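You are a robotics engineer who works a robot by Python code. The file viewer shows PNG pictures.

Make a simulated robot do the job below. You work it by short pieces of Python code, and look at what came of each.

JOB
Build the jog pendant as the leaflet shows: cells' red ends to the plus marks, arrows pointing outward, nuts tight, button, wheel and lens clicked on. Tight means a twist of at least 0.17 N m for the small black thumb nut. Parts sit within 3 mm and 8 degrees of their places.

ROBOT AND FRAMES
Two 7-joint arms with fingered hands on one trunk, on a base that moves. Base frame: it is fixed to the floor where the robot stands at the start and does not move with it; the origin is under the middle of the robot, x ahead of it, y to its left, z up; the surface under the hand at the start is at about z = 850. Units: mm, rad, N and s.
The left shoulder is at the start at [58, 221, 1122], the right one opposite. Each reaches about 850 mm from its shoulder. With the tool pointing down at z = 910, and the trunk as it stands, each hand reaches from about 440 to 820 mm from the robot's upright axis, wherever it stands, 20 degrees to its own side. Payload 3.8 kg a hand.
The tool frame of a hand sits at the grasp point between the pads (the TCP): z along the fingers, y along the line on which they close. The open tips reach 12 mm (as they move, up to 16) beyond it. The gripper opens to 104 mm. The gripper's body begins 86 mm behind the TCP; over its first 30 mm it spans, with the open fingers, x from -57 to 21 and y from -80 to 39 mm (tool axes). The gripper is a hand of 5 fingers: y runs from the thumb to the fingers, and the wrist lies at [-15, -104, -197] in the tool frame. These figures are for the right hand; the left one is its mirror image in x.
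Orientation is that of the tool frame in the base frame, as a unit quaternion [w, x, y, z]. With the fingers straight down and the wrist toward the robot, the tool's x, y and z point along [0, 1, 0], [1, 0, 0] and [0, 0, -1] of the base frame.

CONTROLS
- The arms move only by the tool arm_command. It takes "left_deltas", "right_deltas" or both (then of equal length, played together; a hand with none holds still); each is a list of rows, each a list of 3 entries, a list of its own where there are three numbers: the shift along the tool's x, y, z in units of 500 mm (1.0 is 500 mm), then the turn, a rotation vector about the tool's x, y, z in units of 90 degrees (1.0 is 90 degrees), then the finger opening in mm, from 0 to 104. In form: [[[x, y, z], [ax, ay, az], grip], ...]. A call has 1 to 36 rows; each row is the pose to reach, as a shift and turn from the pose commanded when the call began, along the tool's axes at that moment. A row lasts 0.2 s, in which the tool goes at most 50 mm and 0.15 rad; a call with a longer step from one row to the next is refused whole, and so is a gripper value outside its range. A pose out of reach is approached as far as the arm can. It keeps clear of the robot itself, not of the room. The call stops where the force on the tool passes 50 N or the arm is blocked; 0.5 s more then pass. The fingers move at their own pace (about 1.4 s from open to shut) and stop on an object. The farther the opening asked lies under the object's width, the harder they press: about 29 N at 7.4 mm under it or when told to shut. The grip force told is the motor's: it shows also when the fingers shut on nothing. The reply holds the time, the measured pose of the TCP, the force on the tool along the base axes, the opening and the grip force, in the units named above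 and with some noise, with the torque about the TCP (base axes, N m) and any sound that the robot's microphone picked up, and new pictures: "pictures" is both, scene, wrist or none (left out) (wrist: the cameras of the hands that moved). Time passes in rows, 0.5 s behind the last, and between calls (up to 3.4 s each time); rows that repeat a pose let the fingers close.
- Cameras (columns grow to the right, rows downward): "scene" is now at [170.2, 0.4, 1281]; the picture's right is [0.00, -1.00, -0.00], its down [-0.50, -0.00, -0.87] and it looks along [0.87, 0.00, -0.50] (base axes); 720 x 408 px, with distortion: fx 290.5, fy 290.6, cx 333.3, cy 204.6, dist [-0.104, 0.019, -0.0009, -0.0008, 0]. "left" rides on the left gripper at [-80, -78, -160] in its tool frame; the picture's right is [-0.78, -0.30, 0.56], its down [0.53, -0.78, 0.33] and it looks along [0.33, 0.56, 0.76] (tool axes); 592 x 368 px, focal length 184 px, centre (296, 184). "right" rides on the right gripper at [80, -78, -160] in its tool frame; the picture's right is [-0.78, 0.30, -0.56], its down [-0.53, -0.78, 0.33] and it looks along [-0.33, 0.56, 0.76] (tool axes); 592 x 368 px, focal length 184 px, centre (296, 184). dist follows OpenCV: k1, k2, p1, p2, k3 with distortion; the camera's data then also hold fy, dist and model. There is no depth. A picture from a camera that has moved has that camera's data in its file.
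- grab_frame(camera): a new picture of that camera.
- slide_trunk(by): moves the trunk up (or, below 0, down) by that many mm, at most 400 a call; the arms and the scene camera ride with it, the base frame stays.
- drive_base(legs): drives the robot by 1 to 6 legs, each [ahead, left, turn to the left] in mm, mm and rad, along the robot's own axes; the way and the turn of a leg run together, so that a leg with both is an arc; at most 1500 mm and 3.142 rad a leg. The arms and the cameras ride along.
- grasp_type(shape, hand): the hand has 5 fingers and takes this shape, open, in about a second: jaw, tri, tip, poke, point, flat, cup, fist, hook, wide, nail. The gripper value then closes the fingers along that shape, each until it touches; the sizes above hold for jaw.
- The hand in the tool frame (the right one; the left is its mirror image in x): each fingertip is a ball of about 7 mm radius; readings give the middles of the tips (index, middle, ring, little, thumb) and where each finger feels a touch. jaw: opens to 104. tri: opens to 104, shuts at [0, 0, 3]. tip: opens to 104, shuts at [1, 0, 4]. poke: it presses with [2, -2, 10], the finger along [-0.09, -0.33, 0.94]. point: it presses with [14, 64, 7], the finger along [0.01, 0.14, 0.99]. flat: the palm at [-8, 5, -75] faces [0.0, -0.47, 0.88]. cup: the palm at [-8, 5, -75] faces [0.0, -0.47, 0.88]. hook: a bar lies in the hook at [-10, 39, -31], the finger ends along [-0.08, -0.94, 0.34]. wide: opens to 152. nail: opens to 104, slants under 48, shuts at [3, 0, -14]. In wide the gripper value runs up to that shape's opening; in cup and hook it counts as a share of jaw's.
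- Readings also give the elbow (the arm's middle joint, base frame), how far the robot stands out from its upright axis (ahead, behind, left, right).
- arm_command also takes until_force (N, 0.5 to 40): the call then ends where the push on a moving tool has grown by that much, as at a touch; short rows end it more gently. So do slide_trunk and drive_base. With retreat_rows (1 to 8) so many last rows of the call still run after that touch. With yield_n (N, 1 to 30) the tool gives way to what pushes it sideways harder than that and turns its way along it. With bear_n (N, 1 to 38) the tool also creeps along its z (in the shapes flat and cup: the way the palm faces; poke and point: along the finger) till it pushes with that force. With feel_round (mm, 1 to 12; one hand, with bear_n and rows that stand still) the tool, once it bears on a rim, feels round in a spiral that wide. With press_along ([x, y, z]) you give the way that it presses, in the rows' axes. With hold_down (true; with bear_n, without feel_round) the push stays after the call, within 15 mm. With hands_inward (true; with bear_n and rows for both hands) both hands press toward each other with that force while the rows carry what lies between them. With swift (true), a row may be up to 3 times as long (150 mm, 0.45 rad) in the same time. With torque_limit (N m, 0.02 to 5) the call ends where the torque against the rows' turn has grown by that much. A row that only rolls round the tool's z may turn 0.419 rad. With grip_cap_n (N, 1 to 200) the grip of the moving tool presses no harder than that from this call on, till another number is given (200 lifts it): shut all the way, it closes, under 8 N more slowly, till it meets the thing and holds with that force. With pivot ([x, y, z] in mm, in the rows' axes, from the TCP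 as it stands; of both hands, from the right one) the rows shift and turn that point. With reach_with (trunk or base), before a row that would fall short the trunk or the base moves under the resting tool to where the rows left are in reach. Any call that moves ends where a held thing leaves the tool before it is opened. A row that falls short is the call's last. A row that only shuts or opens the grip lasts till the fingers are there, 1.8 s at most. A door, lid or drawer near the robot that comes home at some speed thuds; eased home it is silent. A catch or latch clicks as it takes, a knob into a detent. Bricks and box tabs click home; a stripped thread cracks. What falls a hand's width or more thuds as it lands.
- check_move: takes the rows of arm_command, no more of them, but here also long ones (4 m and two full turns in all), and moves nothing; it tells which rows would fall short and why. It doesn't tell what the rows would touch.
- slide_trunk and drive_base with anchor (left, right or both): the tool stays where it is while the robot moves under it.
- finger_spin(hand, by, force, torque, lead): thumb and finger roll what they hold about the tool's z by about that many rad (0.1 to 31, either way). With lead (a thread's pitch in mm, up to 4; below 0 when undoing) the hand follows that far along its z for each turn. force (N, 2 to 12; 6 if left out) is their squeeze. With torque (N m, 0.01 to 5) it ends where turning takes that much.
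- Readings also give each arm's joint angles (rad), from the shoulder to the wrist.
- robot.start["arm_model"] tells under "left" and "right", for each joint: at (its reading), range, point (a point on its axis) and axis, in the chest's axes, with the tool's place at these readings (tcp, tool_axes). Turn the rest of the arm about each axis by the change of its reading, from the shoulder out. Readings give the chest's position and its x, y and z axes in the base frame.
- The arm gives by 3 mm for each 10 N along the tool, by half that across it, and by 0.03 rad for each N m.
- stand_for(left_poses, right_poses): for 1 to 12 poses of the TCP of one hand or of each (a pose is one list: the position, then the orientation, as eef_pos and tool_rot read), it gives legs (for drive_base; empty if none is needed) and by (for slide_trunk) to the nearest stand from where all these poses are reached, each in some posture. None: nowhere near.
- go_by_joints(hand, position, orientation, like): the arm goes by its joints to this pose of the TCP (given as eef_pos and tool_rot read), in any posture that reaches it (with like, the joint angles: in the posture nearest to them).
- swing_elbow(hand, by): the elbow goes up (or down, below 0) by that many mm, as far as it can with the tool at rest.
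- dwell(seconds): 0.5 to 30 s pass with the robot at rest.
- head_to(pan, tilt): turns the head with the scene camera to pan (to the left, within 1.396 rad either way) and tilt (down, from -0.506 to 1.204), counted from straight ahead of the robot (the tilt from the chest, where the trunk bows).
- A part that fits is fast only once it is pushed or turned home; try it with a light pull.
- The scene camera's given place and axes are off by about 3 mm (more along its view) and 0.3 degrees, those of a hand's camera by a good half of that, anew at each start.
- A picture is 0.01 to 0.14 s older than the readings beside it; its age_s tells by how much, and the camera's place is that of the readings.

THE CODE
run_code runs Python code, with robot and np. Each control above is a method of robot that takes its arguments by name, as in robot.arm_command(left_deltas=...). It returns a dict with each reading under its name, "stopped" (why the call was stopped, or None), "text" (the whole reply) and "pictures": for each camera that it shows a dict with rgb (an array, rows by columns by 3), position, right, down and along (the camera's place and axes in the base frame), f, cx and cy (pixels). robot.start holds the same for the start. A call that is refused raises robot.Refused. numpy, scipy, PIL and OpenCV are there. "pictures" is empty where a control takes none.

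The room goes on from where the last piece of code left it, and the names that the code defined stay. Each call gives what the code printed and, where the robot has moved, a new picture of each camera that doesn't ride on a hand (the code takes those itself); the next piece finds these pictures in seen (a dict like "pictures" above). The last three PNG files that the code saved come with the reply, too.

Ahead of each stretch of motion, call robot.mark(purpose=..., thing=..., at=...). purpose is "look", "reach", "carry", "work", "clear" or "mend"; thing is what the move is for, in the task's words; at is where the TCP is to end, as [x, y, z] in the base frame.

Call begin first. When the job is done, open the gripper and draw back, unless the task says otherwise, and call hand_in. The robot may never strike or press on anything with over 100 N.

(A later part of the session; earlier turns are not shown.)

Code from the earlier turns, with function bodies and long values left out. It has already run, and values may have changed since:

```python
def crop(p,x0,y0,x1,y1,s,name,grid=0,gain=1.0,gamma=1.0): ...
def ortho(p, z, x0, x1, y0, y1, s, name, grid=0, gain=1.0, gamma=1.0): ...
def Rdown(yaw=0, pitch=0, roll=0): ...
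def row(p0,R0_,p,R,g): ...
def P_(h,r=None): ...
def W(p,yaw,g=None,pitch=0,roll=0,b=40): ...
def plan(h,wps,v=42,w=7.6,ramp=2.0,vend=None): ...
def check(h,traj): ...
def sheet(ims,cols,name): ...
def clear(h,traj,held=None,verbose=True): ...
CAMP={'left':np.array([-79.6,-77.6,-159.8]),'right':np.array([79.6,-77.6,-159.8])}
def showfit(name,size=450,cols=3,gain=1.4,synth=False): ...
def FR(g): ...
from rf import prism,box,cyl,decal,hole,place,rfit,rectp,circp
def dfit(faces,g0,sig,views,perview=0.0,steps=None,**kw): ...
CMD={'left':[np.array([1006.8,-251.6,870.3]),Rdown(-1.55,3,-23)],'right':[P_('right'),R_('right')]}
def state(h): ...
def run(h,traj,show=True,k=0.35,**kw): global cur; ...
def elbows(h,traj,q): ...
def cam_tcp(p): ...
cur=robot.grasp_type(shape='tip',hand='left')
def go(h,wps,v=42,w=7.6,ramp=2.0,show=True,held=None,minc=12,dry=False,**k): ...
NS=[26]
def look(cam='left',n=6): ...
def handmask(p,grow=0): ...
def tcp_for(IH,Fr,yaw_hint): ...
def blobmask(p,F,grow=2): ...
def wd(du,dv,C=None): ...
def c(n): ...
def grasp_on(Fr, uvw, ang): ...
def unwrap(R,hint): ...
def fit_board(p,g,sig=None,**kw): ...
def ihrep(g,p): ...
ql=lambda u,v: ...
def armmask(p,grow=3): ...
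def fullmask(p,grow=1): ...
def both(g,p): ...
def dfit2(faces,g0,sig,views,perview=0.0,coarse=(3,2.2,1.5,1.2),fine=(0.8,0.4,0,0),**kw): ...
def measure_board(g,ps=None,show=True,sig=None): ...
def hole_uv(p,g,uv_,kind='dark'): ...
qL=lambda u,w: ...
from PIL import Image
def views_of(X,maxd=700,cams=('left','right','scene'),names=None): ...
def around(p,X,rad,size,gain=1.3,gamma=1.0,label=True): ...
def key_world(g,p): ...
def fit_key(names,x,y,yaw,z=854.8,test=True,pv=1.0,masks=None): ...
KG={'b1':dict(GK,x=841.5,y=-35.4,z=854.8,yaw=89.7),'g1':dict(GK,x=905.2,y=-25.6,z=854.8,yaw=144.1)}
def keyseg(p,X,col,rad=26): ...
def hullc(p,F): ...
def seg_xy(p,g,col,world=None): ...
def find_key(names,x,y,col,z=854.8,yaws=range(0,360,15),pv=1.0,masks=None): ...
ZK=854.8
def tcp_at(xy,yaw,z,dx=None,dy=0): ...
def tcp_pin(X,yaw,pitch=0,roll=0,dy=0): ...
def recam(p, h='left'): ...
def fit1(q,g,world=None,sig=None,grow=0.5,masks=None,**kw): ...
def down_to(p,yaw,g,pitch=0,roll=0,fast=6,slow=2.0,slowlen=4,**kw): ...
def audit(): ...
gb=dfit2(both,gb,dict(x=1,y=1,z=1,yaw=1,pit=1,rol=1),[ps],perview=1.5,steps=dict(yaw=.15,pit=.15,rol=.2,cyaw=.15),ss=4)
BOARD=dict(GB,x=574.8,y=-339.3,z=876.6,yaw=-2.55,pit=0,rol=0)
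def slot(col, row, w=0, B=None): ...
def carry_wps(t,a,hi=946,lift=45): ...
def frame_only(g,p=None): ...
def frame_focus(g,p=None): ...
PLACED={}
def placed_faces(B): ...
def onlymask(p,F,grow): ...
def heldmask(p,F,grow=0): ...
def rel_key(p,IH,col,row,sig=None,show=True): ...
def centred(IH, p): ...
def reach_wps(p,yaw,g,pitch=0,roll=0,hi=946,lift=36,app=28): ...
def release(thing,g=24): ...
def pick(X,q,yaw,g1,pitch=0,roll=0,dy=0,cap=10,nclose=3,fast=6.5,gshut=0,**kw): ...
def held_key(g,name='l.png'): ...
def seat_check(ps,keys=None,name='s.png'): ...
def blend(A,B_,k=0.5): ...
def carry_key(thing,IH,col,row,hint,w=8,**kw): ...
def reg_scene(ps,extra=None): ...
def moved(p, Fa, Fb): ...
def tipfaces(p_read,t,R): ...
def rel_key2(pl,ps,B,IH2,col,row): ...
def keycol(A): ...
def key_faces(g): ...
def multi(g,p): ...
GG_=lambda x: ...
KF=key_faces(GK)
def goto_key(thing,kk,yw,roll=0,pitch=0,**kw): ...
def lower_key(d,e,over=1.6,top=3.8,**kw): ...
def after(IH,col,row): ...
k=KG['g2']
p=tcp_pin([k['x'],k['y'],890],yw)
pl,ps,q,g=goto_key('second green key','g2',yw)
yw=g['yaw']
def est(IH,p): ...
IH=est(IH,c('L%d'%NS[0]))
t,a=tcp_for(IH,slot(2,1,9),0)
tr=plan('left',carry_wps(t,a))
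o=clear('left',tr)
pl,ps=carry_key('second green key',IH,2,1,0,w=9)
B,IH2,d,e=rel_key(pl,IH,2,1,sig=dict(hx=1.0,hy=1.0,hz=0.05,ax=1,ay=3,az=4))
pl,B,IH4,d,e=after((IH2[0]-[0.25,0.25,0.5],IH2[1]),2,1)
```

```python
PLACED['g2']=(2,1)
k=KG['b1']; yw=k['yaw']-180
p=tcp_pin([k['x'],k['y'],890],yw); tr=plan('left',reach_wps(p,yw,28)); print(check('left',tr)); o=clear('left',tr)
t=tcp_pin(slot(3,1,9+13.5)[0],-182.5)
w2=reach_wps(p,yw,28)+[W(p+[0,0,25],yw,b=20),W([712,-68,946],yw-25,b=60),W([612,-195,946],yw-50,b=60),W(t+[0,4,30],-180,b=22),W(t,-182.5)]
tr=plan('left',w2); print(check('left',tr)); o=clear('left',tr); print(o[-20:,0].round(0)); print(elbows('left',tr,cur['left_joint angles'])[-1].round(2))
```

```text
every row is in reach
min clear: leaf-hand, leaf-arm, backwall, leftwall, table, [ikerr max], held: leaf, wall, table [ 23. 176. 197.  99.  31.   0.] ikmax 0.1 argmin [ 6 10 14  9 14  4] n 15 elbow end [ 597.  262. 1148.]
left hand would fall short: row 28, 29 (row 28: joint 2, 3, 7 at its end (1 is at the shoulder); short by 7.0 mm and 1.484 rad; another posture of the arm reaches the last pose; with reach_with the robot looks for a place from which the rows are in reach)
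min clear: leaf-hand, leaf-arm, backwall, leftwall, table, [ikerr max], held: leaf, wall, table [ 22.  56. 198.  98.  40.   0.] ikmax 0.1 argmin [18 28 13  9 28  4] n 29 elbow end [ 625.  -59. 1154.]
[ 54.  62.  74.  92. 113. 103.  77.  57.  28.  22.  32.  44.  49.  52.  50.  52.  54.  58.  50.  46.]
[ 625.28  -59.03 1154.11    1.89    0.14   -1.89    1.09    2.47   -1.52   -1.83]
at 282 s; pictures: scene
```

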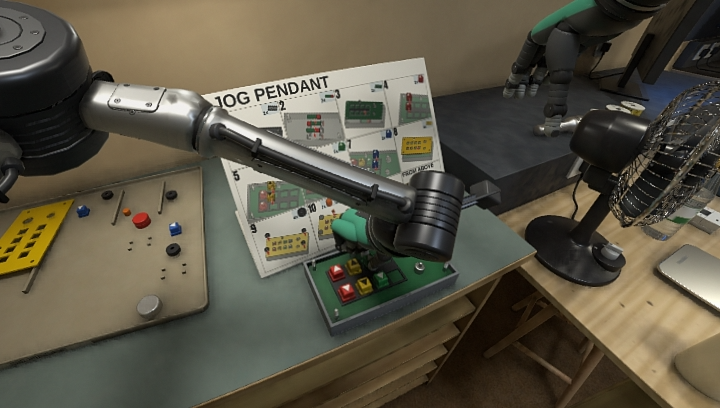

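```python
w2=reach_wps(p,yw,28)+[W(p+[0,0,25],yw,b=20),W([712,-68,946],yw-25,b=60),W([612,-195,946],yw-50,b=60),W(t+[0,4,30],-178,b=22),W(t-[0,0,10],-180.5)]
tr=plan('left',w2); print(check('left',tr)); print(robot.start['arm_model']['left'] if False else [ (j['range']) for j in robot.start['arm_model']['left']['joints']] if 'joints' in robot.start['arm_model']['left'] else robot.start['arm_model']['left'].keys())
```

```text
every row is in reach
dict_keys(['at', 'range', 'point', 'axis', 'slides', 'tcp', 'tool_axes'])
at 282 s; pictures: scene
```

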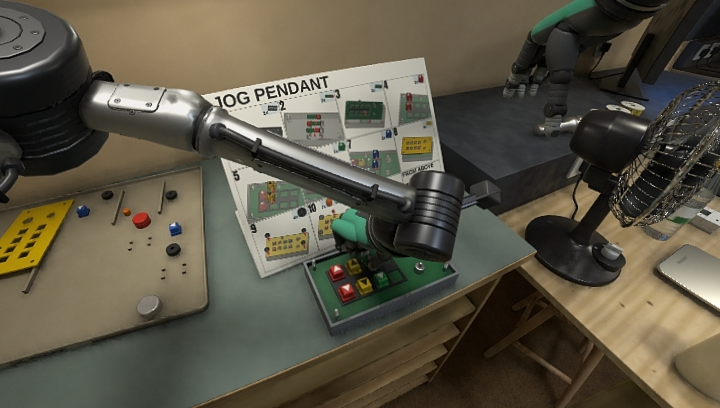

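```python
def torows(h,traj):
    out=[]; prev=np.zeros(3)
    for t in traj:
        r_=row(CMD[h][0],CMD[h][1],t[:3],Rdown(*t[3:6]),np.clip(t[6],0,152)); v=np.array(r_[1],float); n=np.linalg.norm(v)
        if n>1:
            alt=v*(1-4/n)
            if np.linalg.norm(alt-prev)<np.linalg.norm(v-prev): v=alt
        prev=v; out.append([r_[0],[float(x) for x in v],r_[2]])
    return out
release('second green key',22)
pl,ps,q,g=goto_key('first blue key','b1',yw)
seat_check(ps,['g1','g2'])
```

```text
open 21.9 [-0.6, 0.0, 1.1] None None
t=286.6 stop=None
 left: p=[841.4, -33.7, 895.2] ypr=[-90.1, 0.1, 0.3] F=[-0.9, -0.1, -0.3] T=[0.04, -0.01, -0.01] w=27.2 gf=0.0 elbow=[593.5, 264.5, 1146.3]
[[0.1, 19.8, 3.2], [8.9, -4.4, -46.7], [25.2, -6.7, -55.8], [35.9, -7.9, -62.0], [0.2, -21.6, 3.5]]
{'x': 840.82, 'y': -37.47, 'yaw': 89.95} [] res [11.2] 1s
offs {'S121': [0.47, -0.44, 0.11]}
g1 uv [ 0.2 -0.1] ypr [0.  0.5 0.1]
g2 uv [ 0.5 -0. ] ypr [-0.   1.9 -1.6]
at 287 s; pictures: scene, l.png, s.png
```

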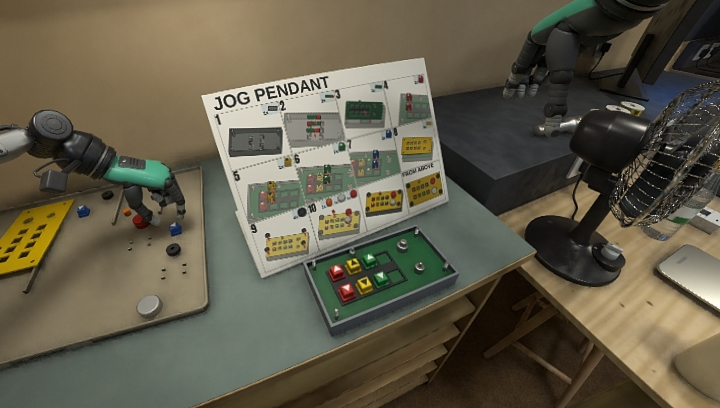

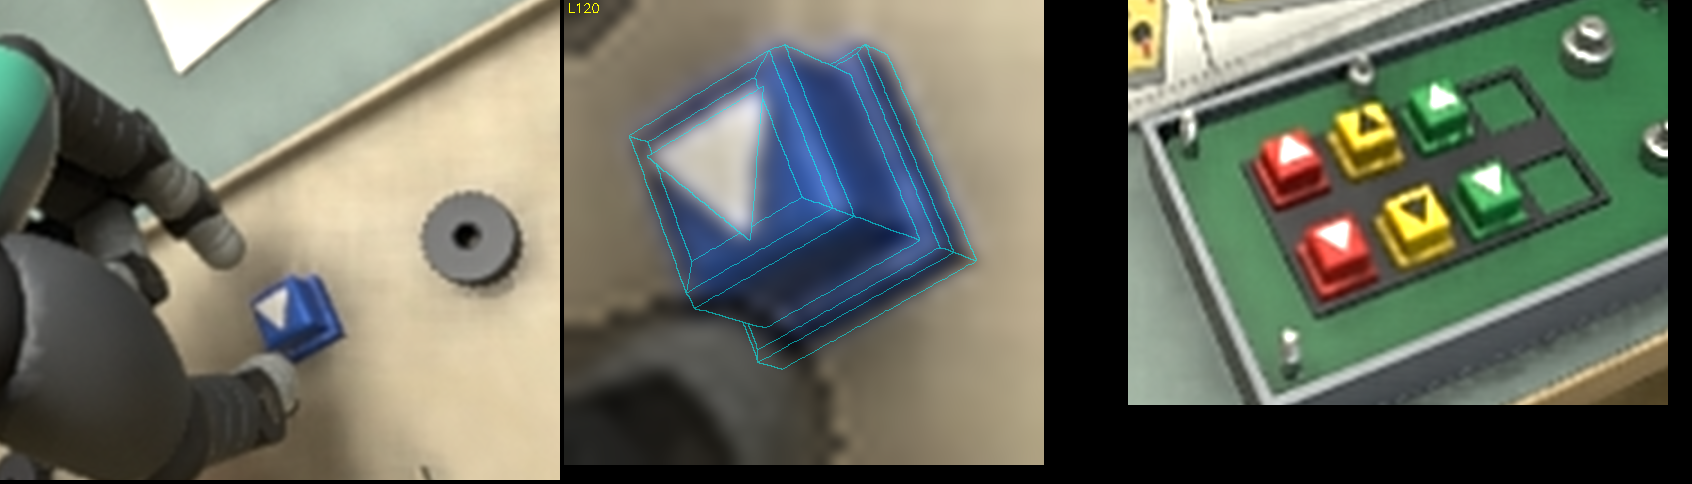

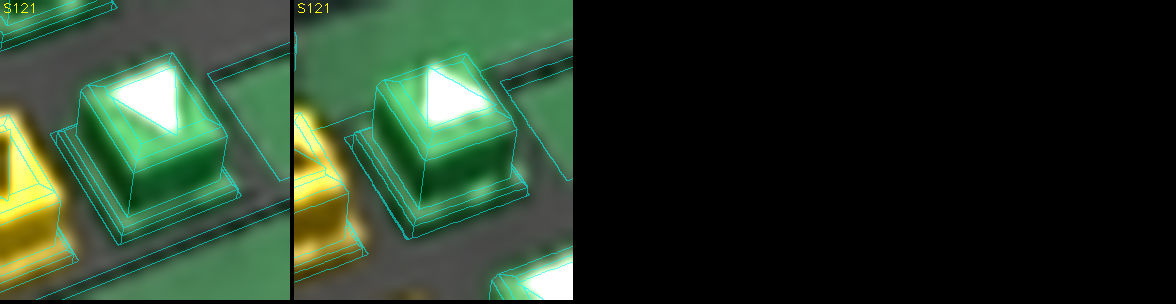

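```python
KG['b1']=g; yw=g['yaw']-180
r=pick([g['x'],g['y'],ZK+13.9],q,yw,24)
IH=held_key(g,'c.png')
assert cur['left_grip_force']>8 and abs(IH[0][2]-17)<2.5
IH=est(IH,c('L%d'%NS[0])); print(IH[0])
t,a=tcp_for(IH,slot(3,1,9),-180); s=state('left'); print(t,a)
wps=[W(s[:3]+[0,0,45],s[3],b=20),W([712,-68,946],-115,b=60),W([608,-195,946],-140,b=60),W(t+[0,4,32],a[0]+3,None,a[1],a[2],b=22),W(t,a[0],None,a[1],a[2])]
robot.mark(purpose='carry',thing='first blue key into its pocket',at=(t-[0,0,9]).round(1).tolist())
r=go('left',wps,minc=18); print(cur['left_fingertips'])
pl=look('left'); ps=look('scene'); Image.fromarray(crop(ps,290,220,470,345,5,None,gain=1.6)).save('s.png')
B,IH2,d,e=rel_key(pl,IH,3,1,sig=dict(hx=1.0,hy=1.0,hz=0.05,ax=1,ay=3,az=4))
```

```text
t=289.7 stop=None
 left: p=[840.3, -37.3, 873.6] ypr=[-90.1, 0.1, 0.3] F=[0.6, -0.2, -0.3] T=[-0.01, 0.04, 0.0] w=11.5 gf=9.8 elbow=[596.2, 261.5, 1142.6]
 EXTRA: left_mean force: [-0.07, 0.07, 0.02] | left_touch: [[-1.3, 7.4, 4.3], -, -, -, [0.6, -9.0, 3.2]] | right_mean force: [0.09, -0.23, -0.16]
[[-1.4, 11.6, 4.3], [7.7, -3.5, -55.3], [24.6, -6.2, -62.8], [36.0, -7.3, -67.4], [0.3, -13.4, 3.5]]
{'x': 841.16, 'y': -37.59, 'z': 854.75, 'yaw': 88.61, 'pit': -0.66, 'rol': 0.12} [] res [9.4] 1s
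key base in tool [-0.4 -0.1 18.5] axis at grip [-0.5 -0.1  5. ]
[-0.91 -0.62 17.45]
[ 592.45 -357.11  903.04] [-181.32    0.08   -0.28]
clear leaf-hand,leaf-arm,back,left [ 24.  56. 199. 137.] held [] elbow zmin 1144.0 end [ 627.  -58. 1151.] rows 16 
t=293.3 stop=None
 left: p=[592.7, -357.8, 902.2] ypr=[178.9, 0.1, -0.1] F=[0.2, -0.9, 0.0] T=[0.0, -0.02, 0.0] w=11.1 gf=9.9 elbow=[627.7, -55.7, 1143.8]
 EXTRA: left_touch: [[-0.7, 7.3, 4.9], -, -, -, [-0.3, -9.2, 3.2]]
[[-1.4, 11.6, 4.3], [7.9, -2.0, -58.2], [25.2, -5.2, -65.0], [36.5, -4.3, -70.2], [0.3, -13.4, 3.5]]
{'x': 573.05, 'y': -338.89, 'z': 876.3, 'yaw': -2.64, 'pit': 0.06, 'rol': -0.16} [] res [8.3] 4s
{'hx': 0.44, 'hy': 0.22, 'hz': -0.0, 'ax': 0.09, 'ay': -1.59, 'az': -1.28} [] res [16.2] 1s
key - pocket uvw [-0.29  1.88  8.58] ypr [1.5 1.4 0.2] | axis at grip in tool [-0.2 -0.4  4. ]
at 293 s; pictures: scene, c.png, s.png, a.png
```

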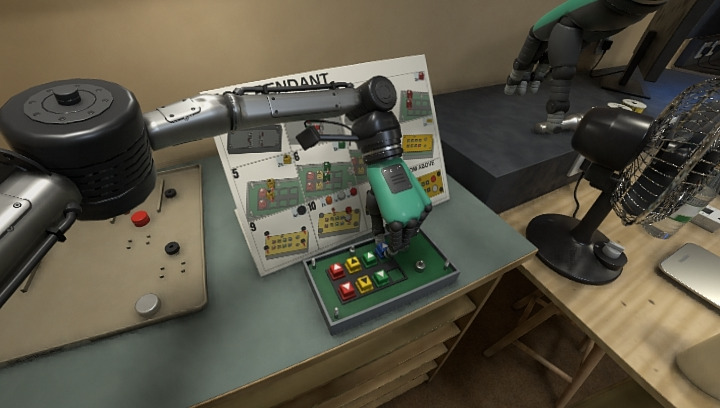

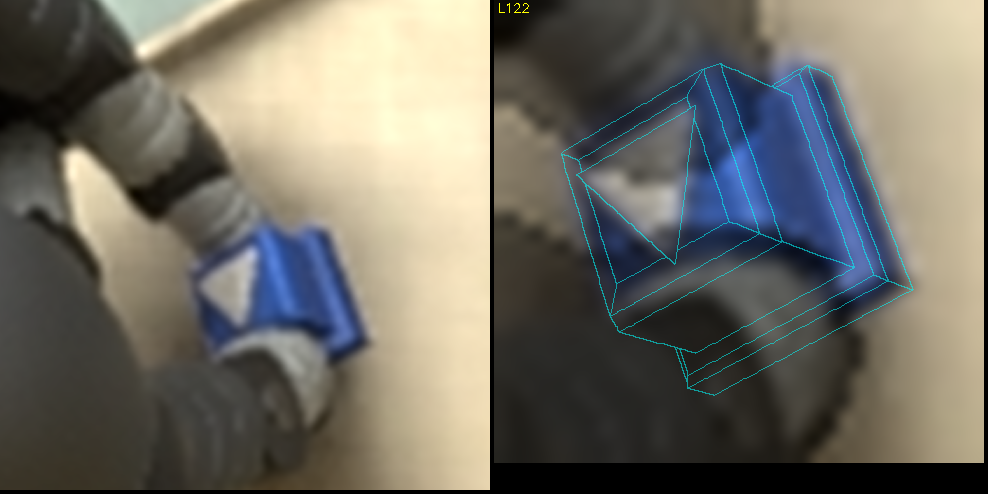

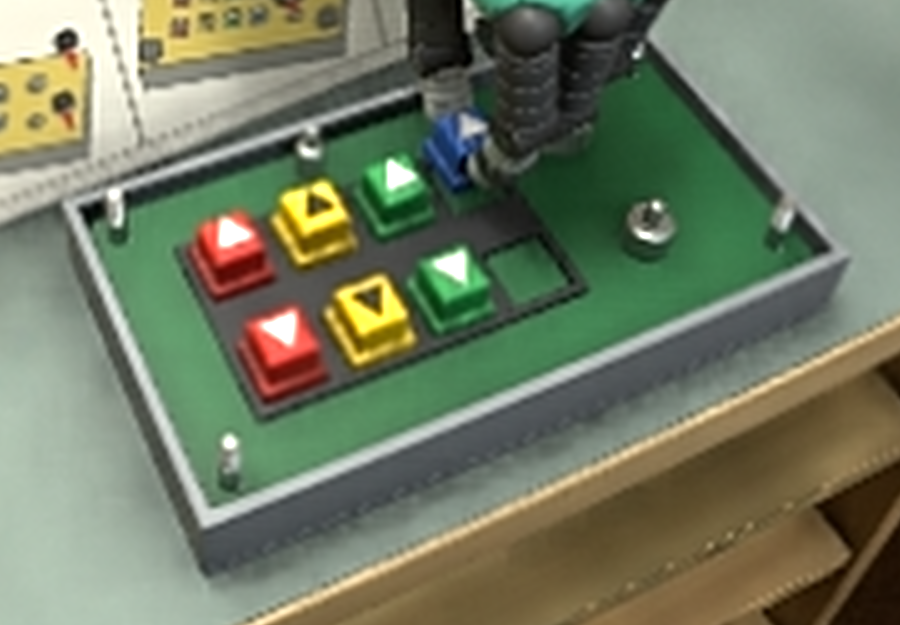

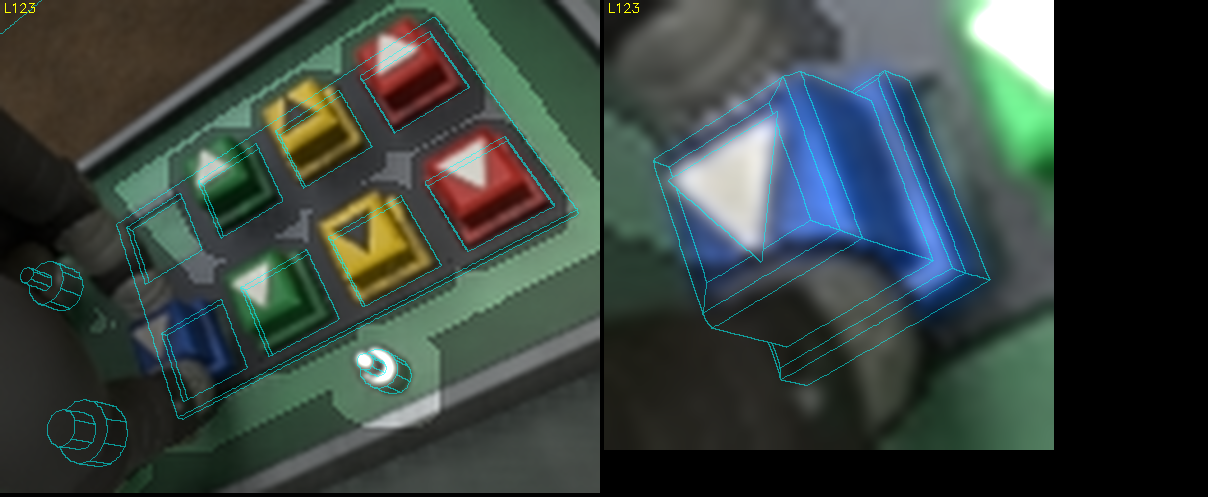

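```python
def all_faces(g,p=None): return both(dict(g,cx=g['x']+(gb['cx']-gb['x']),cy=g['y']+(gb['cy']-gb['y']),cz=g['z']-22.9,cyaw=g['yaw']-0.35),p)+placed_faces(g)
def reg_left(pl,extra=None,sig=None):
    m=handmask(pl,1.5)
    if extra is not None: m=m|blobmask(pl,extra,3)
    B=dfit(all_faces,BOARD,sig or dict(x=2,y=2,z=2,yaw=0.4,pit=0.3,rol=0.3),[pl],masks={pl['name']:m},steps=dict(yaw=.2,pit=.2,rol=.2),extras=(2,1.2,0.6,0,0),ss=4)
    return B
t,R=cam_tcp(pl); B2=reg_left(pl,place(KF,(t+R@IH2[0],R@IH2[1]))); showfit('a.png',800,1,1.4)
o=t+R@IH2[0]; print((FR(B2)[1].T@(o-slot(3,1,0,B2)[0])).round(2))
IH3,d3,e3=rel_key2(pl,ps,B2,IH2,3,1)
```

```text
{'x': 573.47, 'y': -339.28, 'z': 876.51, 'yaw': -2.44, 'pit': 0.2, 'rol': -0.29} [] res [15.2] 25s
[-0.6   1.37  8.46]
offs {'S124': [0.46, -0.39, 0.18]}
{'hx': -0.24, 'hy': -0.45, 'hz': -1.11, 'ax': -0.25, 'ay': 0.79, 'az': 0.6} [] res [16.0, 16.3] 1s
two views: key - pocket uvw [-0.85  1.81  9.56] ypr [0.7 0.4 0. ] | axis at grip in tool [-0.6 -0.9  2.8]
at 293 s; pictures: a.png, b.png
```

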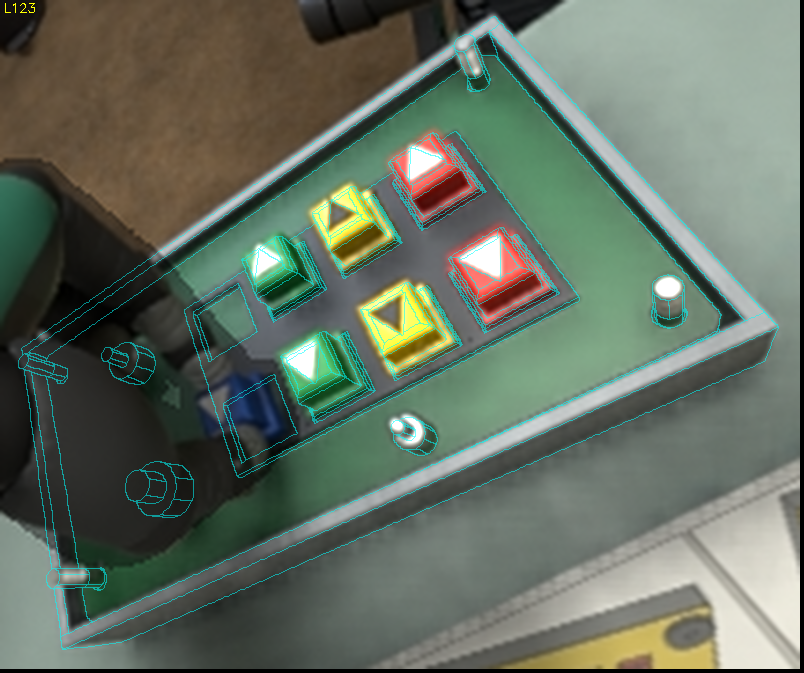

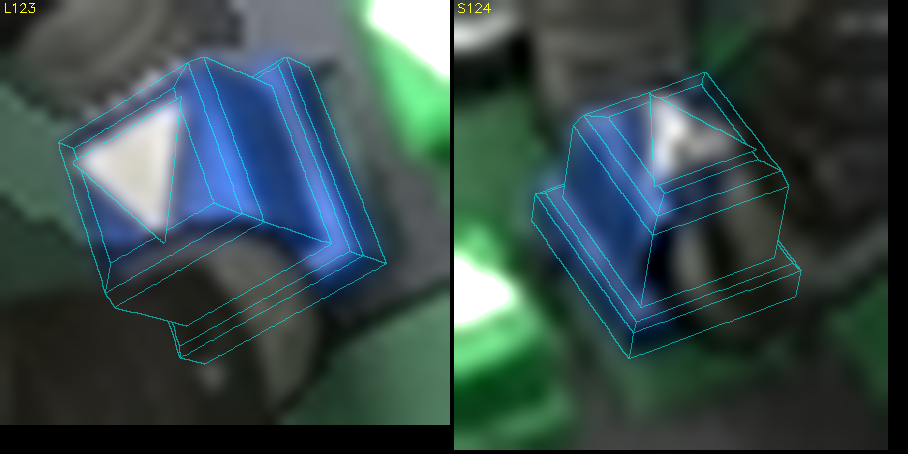

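```python
r=lower_key([-0.7,1.8,9.3],[0.9],over=1.9); print(cur['left_fingertips'])
pl=look('left'); ps=look('scene'); t,R=cam_tcp(pl); B2=reg_left(pl,place(KF,(t+R@IH2[0],R@IH2[1]))); print('tcp above board',t[2]-B2['z'])
IH3,d3,e3=rel_key2(pl,ps,B2,IH3,3,1)
```

```text
t=295.3 stop=stopped in row 6 (left hand): the force on the tool changed by as much as was asked; the commanded pose now lies on the row's line, as far along as the tool got
 left: p=[590.7, -358.1, 894.6] ypr=[178.1, 0.2, 0.0] F=[-0.3, 1.3, 2.1] T=[0.01, 0.04, 0.0] w=11.1 gf=9.7 elbow=[626.1, -59.3, 1139.5]
 EXTRA: left_touch: [[-0.1, 6.8, 4.1], -, -, -, [-1.8, -8.9, 3.0]] | stopped in row 6 (left hand): the force on the tool changed by as much as was asked; the commanded pose now lies on the row's line, as far along as the tool got
[[-1.4, 11.6, 4.3], [7.9, -2.0, -58.2], [25.2, -5.2, -65.0], [36.5, -4.3, -70.2], [0.3, -13.4, 3.5]]
{'x': 573.45, 'y': -339.29, 'z': 877.19, 'yaw': -2.73, 'pit': -0.09, 'rol': -0.35} [] res [19.7] 29s
tcp above board 16.060512935866655
offs {'S126': [0.49, -0.42, 0.1]}
{'hx': -0.25, 'hy': -0.43, 'hz': -1.13, 'ax': -0.27, 'ay': 0.95, 'az': -0.28} [] res [14.5, 20.4] 1s
two views: key - pocket uvw [-0.1  -1.27  0.93] ypr [ 0.3 -0.4 -0.2] | axis at grip in tool [-1.1 -1.4  1.7]
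at 295 s; pictures: scene, b.png
```

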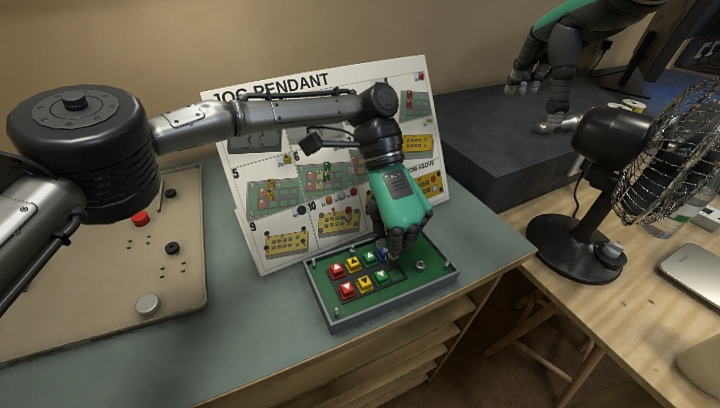

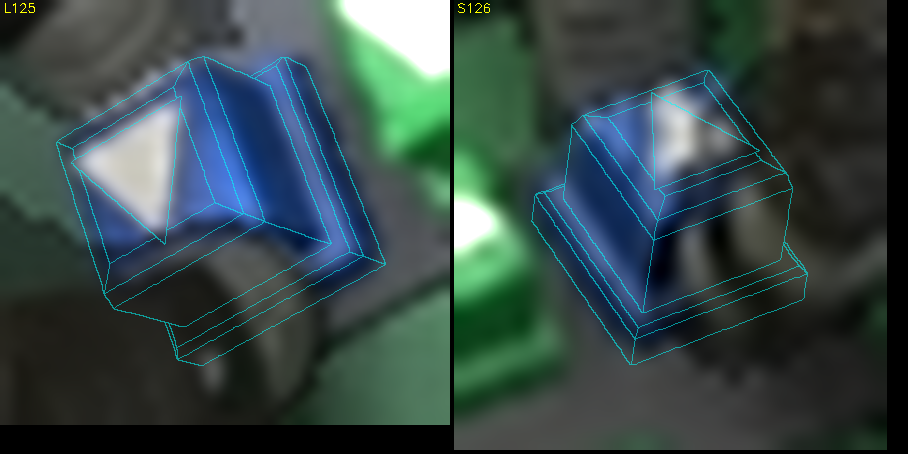

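```python
PLACED['b1']=(3,1)
k=KG['b2']; yw=k['yaw']-180; p=tcp_pin([k['x'],k['y'],890],yw); s=state('left'); print(s)
wps=[W(s[:3]+[0,0,36],s[3],b=16),W([608,-195,946],-138,28,b=60),W([712,-68,946],-105,28,b=60),W([850,60,940],-55,28,b=80),W(p+[0,0,26],yw-2,28,b=24),W(p,yw,28)]
tr=plan('left',wps); print(check('left',tr)); o=clear('left',tr); assert o[:,:4].min()>18
release('first blue key',24)
robot.mark(purpose='reach',thing='second blue key',at=(p-[0,0,22]).round(1).tolist())
r=go('left',wps); print(cur['left_fingertips'])
pl=look('left'); ps=look('scene'); q=recam(pl); g=fit1(q,k)
sheet([crop(pl,240,140,380,260,4,None,gain=1.4),dfit.last[2][0].show(key_world(g,None),480,1.4),crop(ps,300,235,420,325,4.5,None,gain=1.5)],3,'l.png')
seat_check(ps,['g2','b1'])
```

```text
[ 590.7  -358.1   894.6  -181.94    0.16    0.      0.  ]
every row is in reach
min clear: leaf-hand, leaf-arm, backwall, leftwall, table, [ikerr max], held: leaf, wall, table [25. 58. 68. 92. 31.  0.] ikmax 0.0 argmin [10  0 25 17 26 26] n 27 elbow end [ 581.  283. 1133.]
open 21.7 [-0.4, -1.0, 0.2] None None
t=302.7 stop=None
 left: p=[996.7, 163.6, 896.4] ypr=[-2.6, 0.3, 0.3] F=[-0.1, 0.6, 0.7] T=[-0.02, 0.01, -0.06] w=24.5 gf=0.0 elbow=[580.6, 283.8, 1128.0]
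[[-0.1, 19.7, 4.7], [8.7, -4.0, -46.4], [24.7, -7.1, -56.0], [35.6, -8.2, -62.5], [-0.1, -22.1, 2.5]]
{'x': 994.74, 'y': 163.13, 'yaw': 178.85} [] res [8.1] 1s
offs {'S128': [0.56, -0.49, 0.04]}
g2 uv [ 0.8 -0.1] ypr [-0.7  1.  -1.5]
b1 uv [ 1. -0.] ypr [ 0.1 -0.1 -0.8]
at 303 s; pictures: scene, l.png, s.png
```

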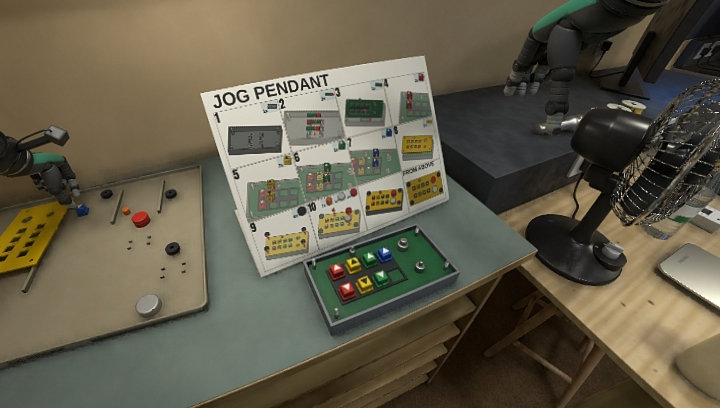

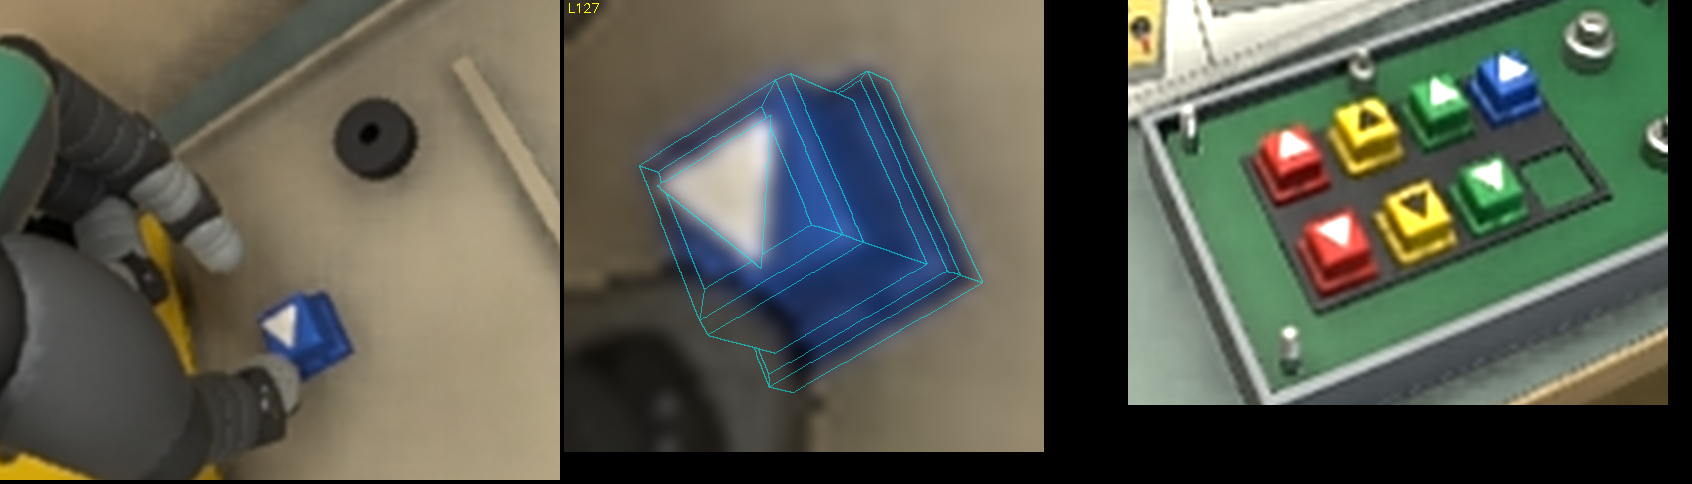

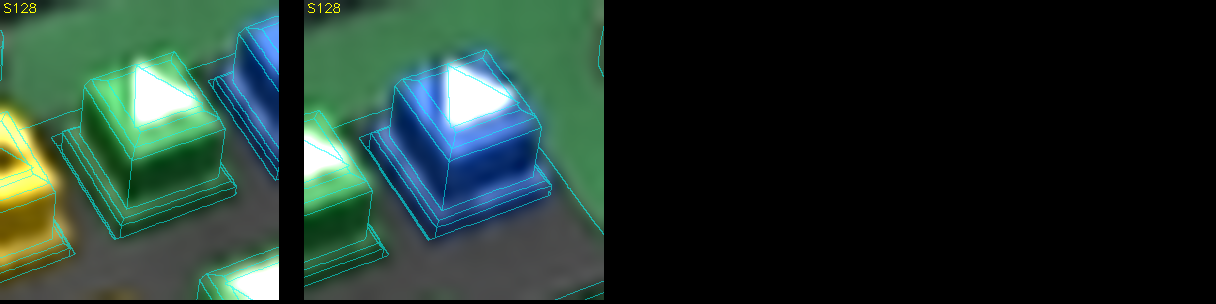

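```python
KG['b2']=g; yw=g['yaw']-180
r=pick([g['x'],g['y'],ZK+13.9],q,yw,24)
IH=held_key(g,'c.png')
assert cur['left_grip_force']>8 and abs(IH[0][2]-17)<2.7
IH=est(IH,c('L%d'%NS[0])); print(IH[0])
t,a=tcp_for(IH,slot(3,-1,9),0); tr=plan('left',carry_wps(t,a)); o=clear('left',tr); assert o[:,:4].min()>18
pl,ps=carry_key('second blue key',IH,3,-1,0,w=9)
B,IH2,d,e=rel_key(pl,IH,3,-1,sig=dict(hx=1.0,hy=1.0,hz=0.05,ax=1,ay=3,az=4))
```

```text
t=305.7 stop=None
 left: p=[995.5, 161.8, 871.4] ypr=[-1.1, 0.2, 0.4] F=[-0.8, -0.7, 0.5] T=[0.0, 0.0, 0.05] w=8.1 gf=10.0 elbow=[580.5, 283.5, 1122.9]
 EXTRA: left_mean force: [-0.01, 0.02, -0.01] | left_touch: [[-1.8, 6.1, 3.7], -, -, -, [0.3, -10.2, 2.8]] | right_mean force: [-0.1, -0.04, -0.1]
[[-0.9, 9.8, 4.6], [9.3, -3.0, -54.5], [24.8, -7.3, -63.2], [36.5, -6.3, -67.5], [0.5, -15.3, 3.0]]
{'x': 993.92, 'y': 163.11, 'z': 854.76, 'yaw': 177.76, 'pit': -0.72, 'rol': -0.3} [] res [6.8] 1s
key base in tool [-0.1 -1.9 17.6] axis at grip [-0.1 -1.9  4.1]
[-0.66 -2.42 16.32]
min clear: leaf-hand, leaf-arm, backwall, leftwall, table, [ikerr max], held: leaf, wall, table [ 33. 148.  71. 103.  18.   0.] ikmax 0.0 argmin [12 20  0  5  0 20] n 21 elbow end [ 624.  -60. 1165.]
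target [ 557.6 -353.7  901.9] [-1.5 -0.2 -0.4]
t=310.3 stop=None
 left: p=[557.3, -355.0, 902.4] ypr=[-1.5, 0.0, -0.2] F=[-0.6, 0.0, 0.3] T=[0.01, -0.06, 0.02] w=8.1 gf=10.1 elbow=[621.5, -64.4, 1167.4]
 EXTRA: left_touch: [[-0.8, 7.1, 4.0], -, -, -, [0.6, -9.1, 3.9]]
[[-1.4, 11.0, 4.8], [8.2, -1.2, -58.8], [24.8, -5.1, -65.8], [36.8, -5.0, -70.1], [0.5, -15.3, 3.0]]
{'x': 574.61, 'y': -338.91, 'z': 875.99, 'yaw': -2.66, 'pit': -0.1, 'rol': -0.46} [] res [14.2] 3s
{'hx': 0.04, 'hy': 1.17, 'hz': -0.0, 'ax': -0.08, 'ay': 0.76, 'az': 2.46} [] res [11.3] 1s
key - pocket uvw [0.34 1.45 9.61] ypr [-2.3  1.2  0.7] | axis at grip in tool [-0.9 -1.3  2.8]
at 310 s; pictures: scene, c.png, s.png, a.png
```

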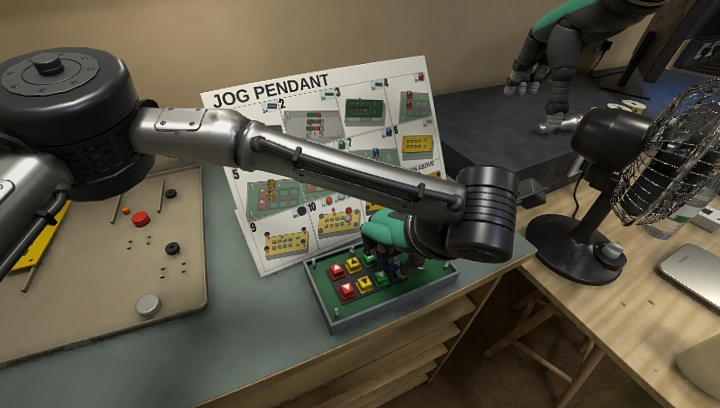

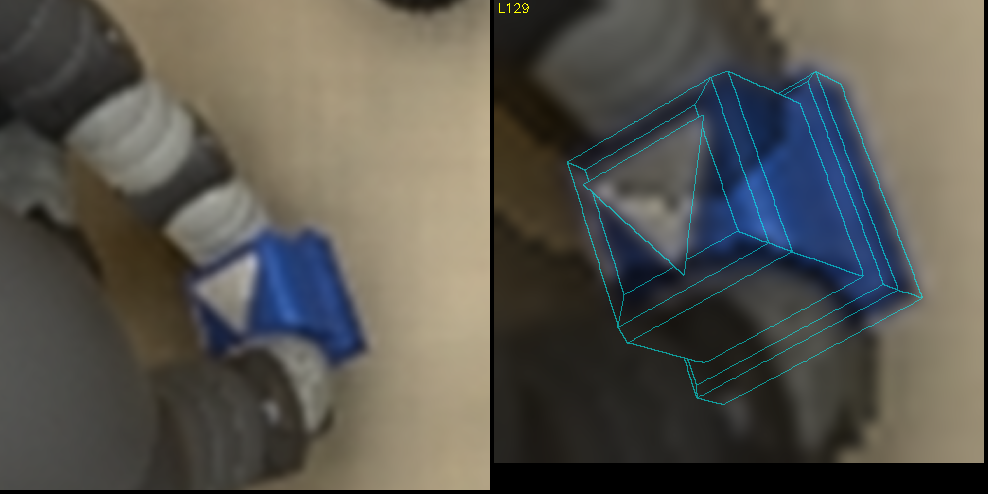

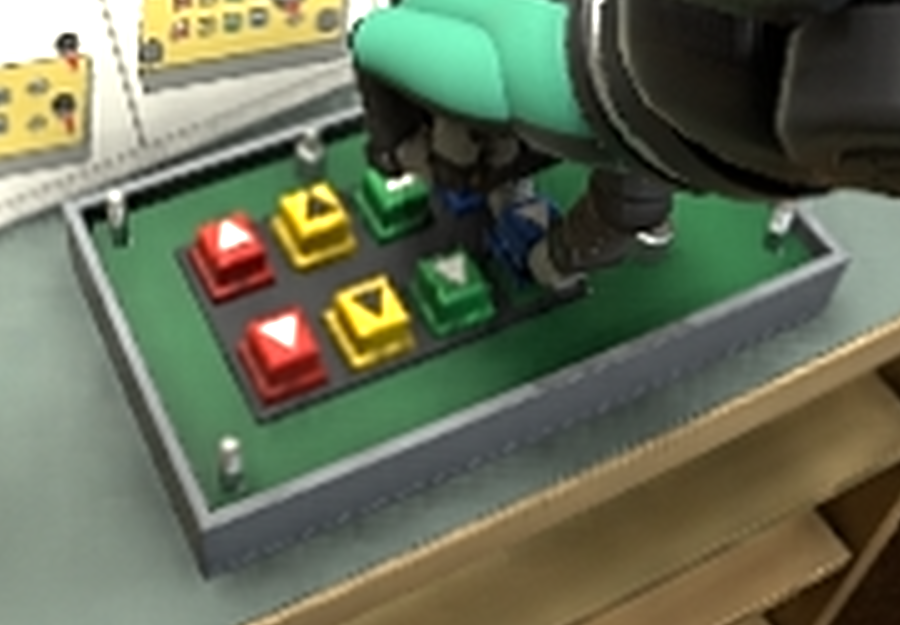

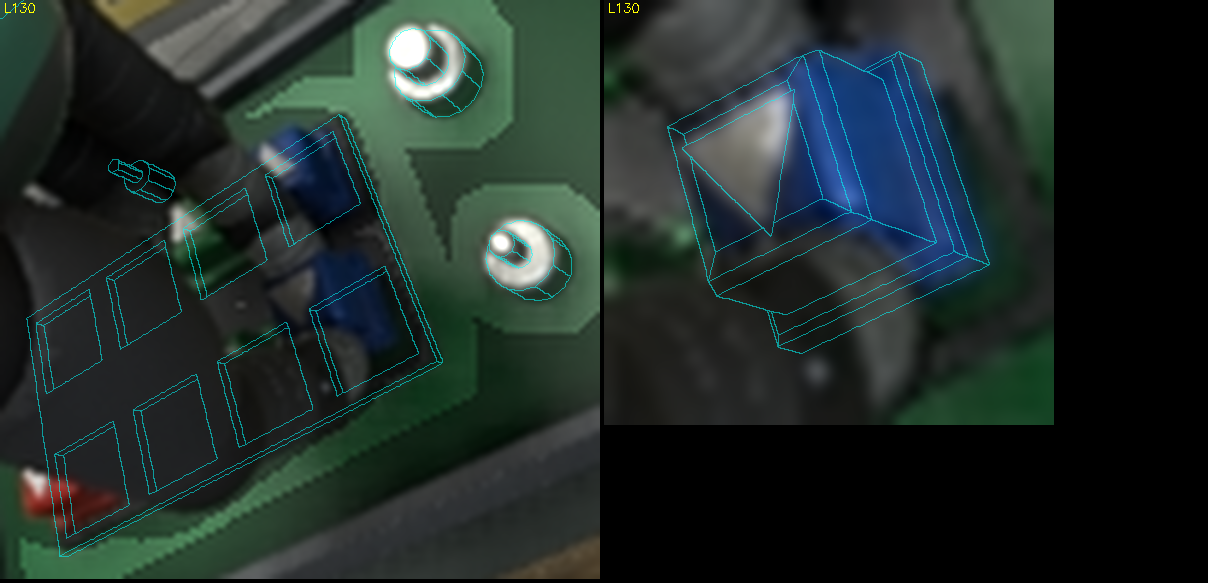

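```python
t,R=cam_tcp(pl); B2=reg_left(pl,place(KF,(t+R@IH2[0],R@IH2[1]))); showfit('a.png',800,1,1.6)
o=t+R@IH2[0]; print((FR(B2)[1].T@(o-slot(3,-1,0,B2)[0])).round(2))
IH3,d3,e3=rel_key2(pl,ps,B2,IH2,3,-1)
```

```text
{'x': 575.64, 'y': -338.77, 'z': 875.55, 'yaw': -2.48, 'pit': 0.76, 'rol': 0.39} [] res [13.7] 25s
[ 0.32  0.53 10.57]
offs {'S131': [0.42, -0.49, 0.3]}
{'hx': 0.32, 'hy': 0.29, 'hz': 0.13, 'ax': 0.0, 'ay': 0.34, 'az': -0.41} [] res [11.6, 11.4] 1s
two views: key - pocket uvw [-0.    0.81 10.43] ypr [-2.1  0.6 -0.1] | axis at grip in tool [-0.6 -1.   3. ]
at 310 s; pictures: a.png, b.png
```

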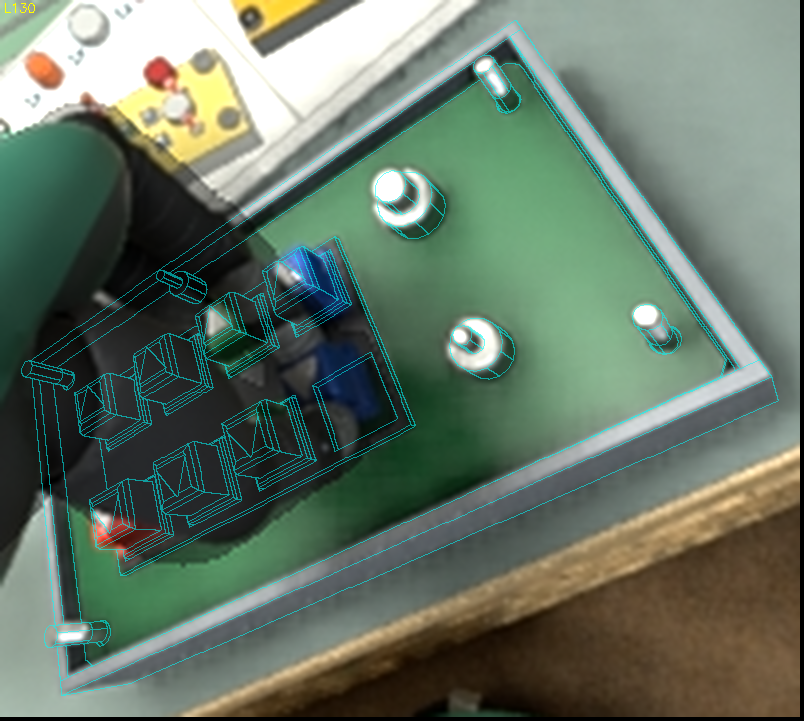

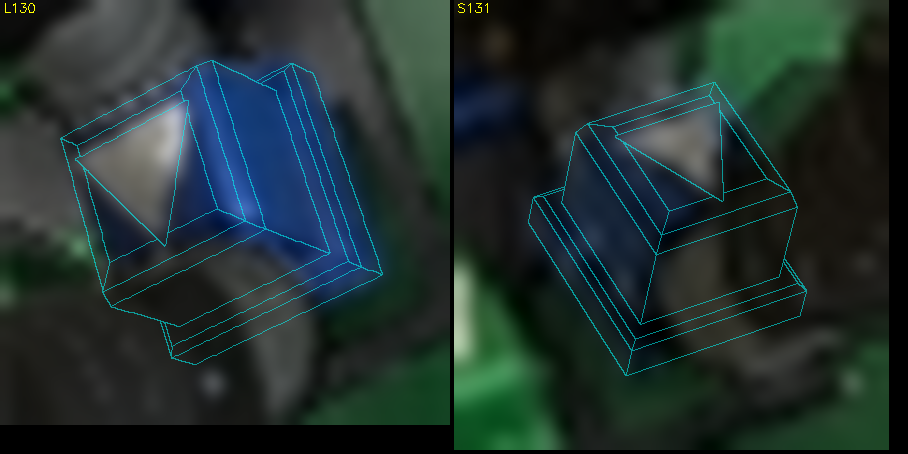

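```python
r=lower_key([0.1,0.6,10.2],[-2.0],over=1.9); print(cur['left_fingertips'])
pl=look('left'); ps=look('scene'); t,R=cam_tcp(pl); B2=reg_left(pl,place(KF,(t+R@IH2[0],R@IH2[1]))); print('tcp above board',t[2]-B2['z'])
IH3,d3,e3=rel_key2(pl,ps,B2,IH3,3,-1)
```

```text
t=311.9 stop=stopped in row 6 (left hand): the force on the tool changed by as much as was asked; the commanded pose now lies on the row's line, as far along as the tool got
 left: p=[556.2, -353.6, 894.8] ypr=[0.3, -0.2, -0.3] F=[0.4, 0.0, -0.5] T=[-0.01, 0.02, 0.01] w=7.4 gf=9.5 elbow=[620.4, -64.6, 1167.0]
 EXTRA: left_touch: [[-2.3, 7.1, 4.7], -, -, -, [-1.3, -8.5, 3.6]] | stopped in row 6 (left hand): the force on the tool changed by as much as was asked; the commanded pose now lies on the row's line, as far along as the tool got
[[-2.5, 12.0, 5.6], [8.2, -1.2, -58.8], [24.3, -3.9, -66.2], [36.8, -5.0, -70.1], [-0.6, -13.7, 3.0]]
{'x': 574.69, 'y': -339.42, 'z': 875.71, 'yaw': -2.54, 'pit': 0.32, 'rol': 0.19} [] res [13.6] 23s
tcp above board 18.891903653932673
offs {'S133': [0.38, -0.45, 0.34]}
{'hx': -0.34, 'hy': 0.34, 'hz': 0.35, 'ax': 0.22, 'ay': 1.64, 'az': -0.67} [] res [11.7, 12.5] 1s
two views: key - pocket uvw [-0.19  0.75  2.24] ypr [ 0.3  2.6 -0.4] | axis at grip in tool [-1.4 -0.6  3.3]
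at 312 s; pictures: scene, b.png
```

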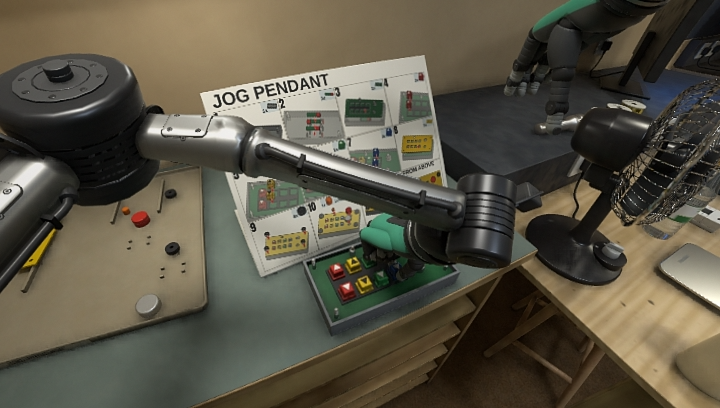

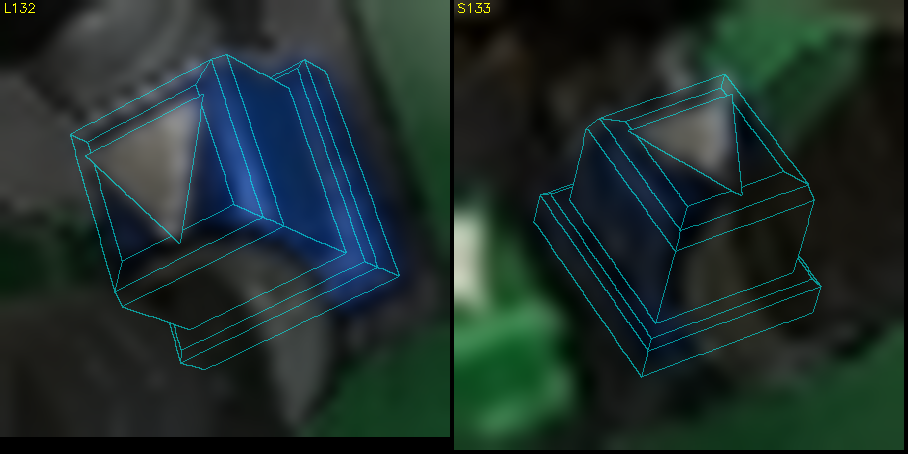

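```python
s=state('left'); tr=[]
for kk,dz in ((1,-0.3),(1,0.6),(1,1.7),(1,2.8),(1,3.9)):
    t=s.copy(); t[:2]+=wd(0.3,-0.7)*kk; t[2]-=dz; tr.append(t)
r=run('left',np.array(tr),until_force=3.5,k=0.1); print(cur['left_fingertips'])
pl=look('left'); ps=look('scene'); t,R=cam_tcp(pl); B2=reg_left(pl,place(KF,(t+R@IH2[0],R@IH2[1]))); print('tcp above board',t[2]-B2['z'])
IH3,d3,e3=rel_key2(pl,ps,B2,(IH3[0],IH2[1]),3,-1)
```

```text
t=313.2 stop=None
 left: p=[554.9, -353.7, 892.5] ypr=[0.3, -0.2, -0.3] F=[-0.3, -0.6, 3.7] T=[-0.02, -0.01, -0.01] w=7.4 gf=10.2 elbow=[624.2, -63.4, 1163.9]
 EXTRA: left_touch: [[-1.9, 6.6, 4.4], -, -, -, [-1.0, -8.1, 3.7]]
[[-2.5, 12.0, 5.6], [8.2, -1.2, -58.8], [24.3, -3.9, -66.2], [36.8, -5.0, -70.1], [-0.6, -13.7, 3.0]]
{'x': 575.49, 'y': -339.63, 'z': 876.07, 'yaw': -2.49, 'pit': 0.34, 'rol': 0.36} [] res [14.0] 25s
tcp above board 17.390411946107406
offs {'S135': [0.15, -0.3, 0.81]}
{'hx': -0.09, 'hy': -0.13, 'hz': -0.26, 'ax': 0.41, 'ay': 1.11, 'az': 0.05} [] res [10.7, 12.7] 2s
two views: key - pocket uvw [0.01 0.12 1.07] ypr [-0.8  1.7 -0.7] | axis at grip in tool [-1.2 -0.7  3.1]
at 313 s; pictures: scene, b.png
```

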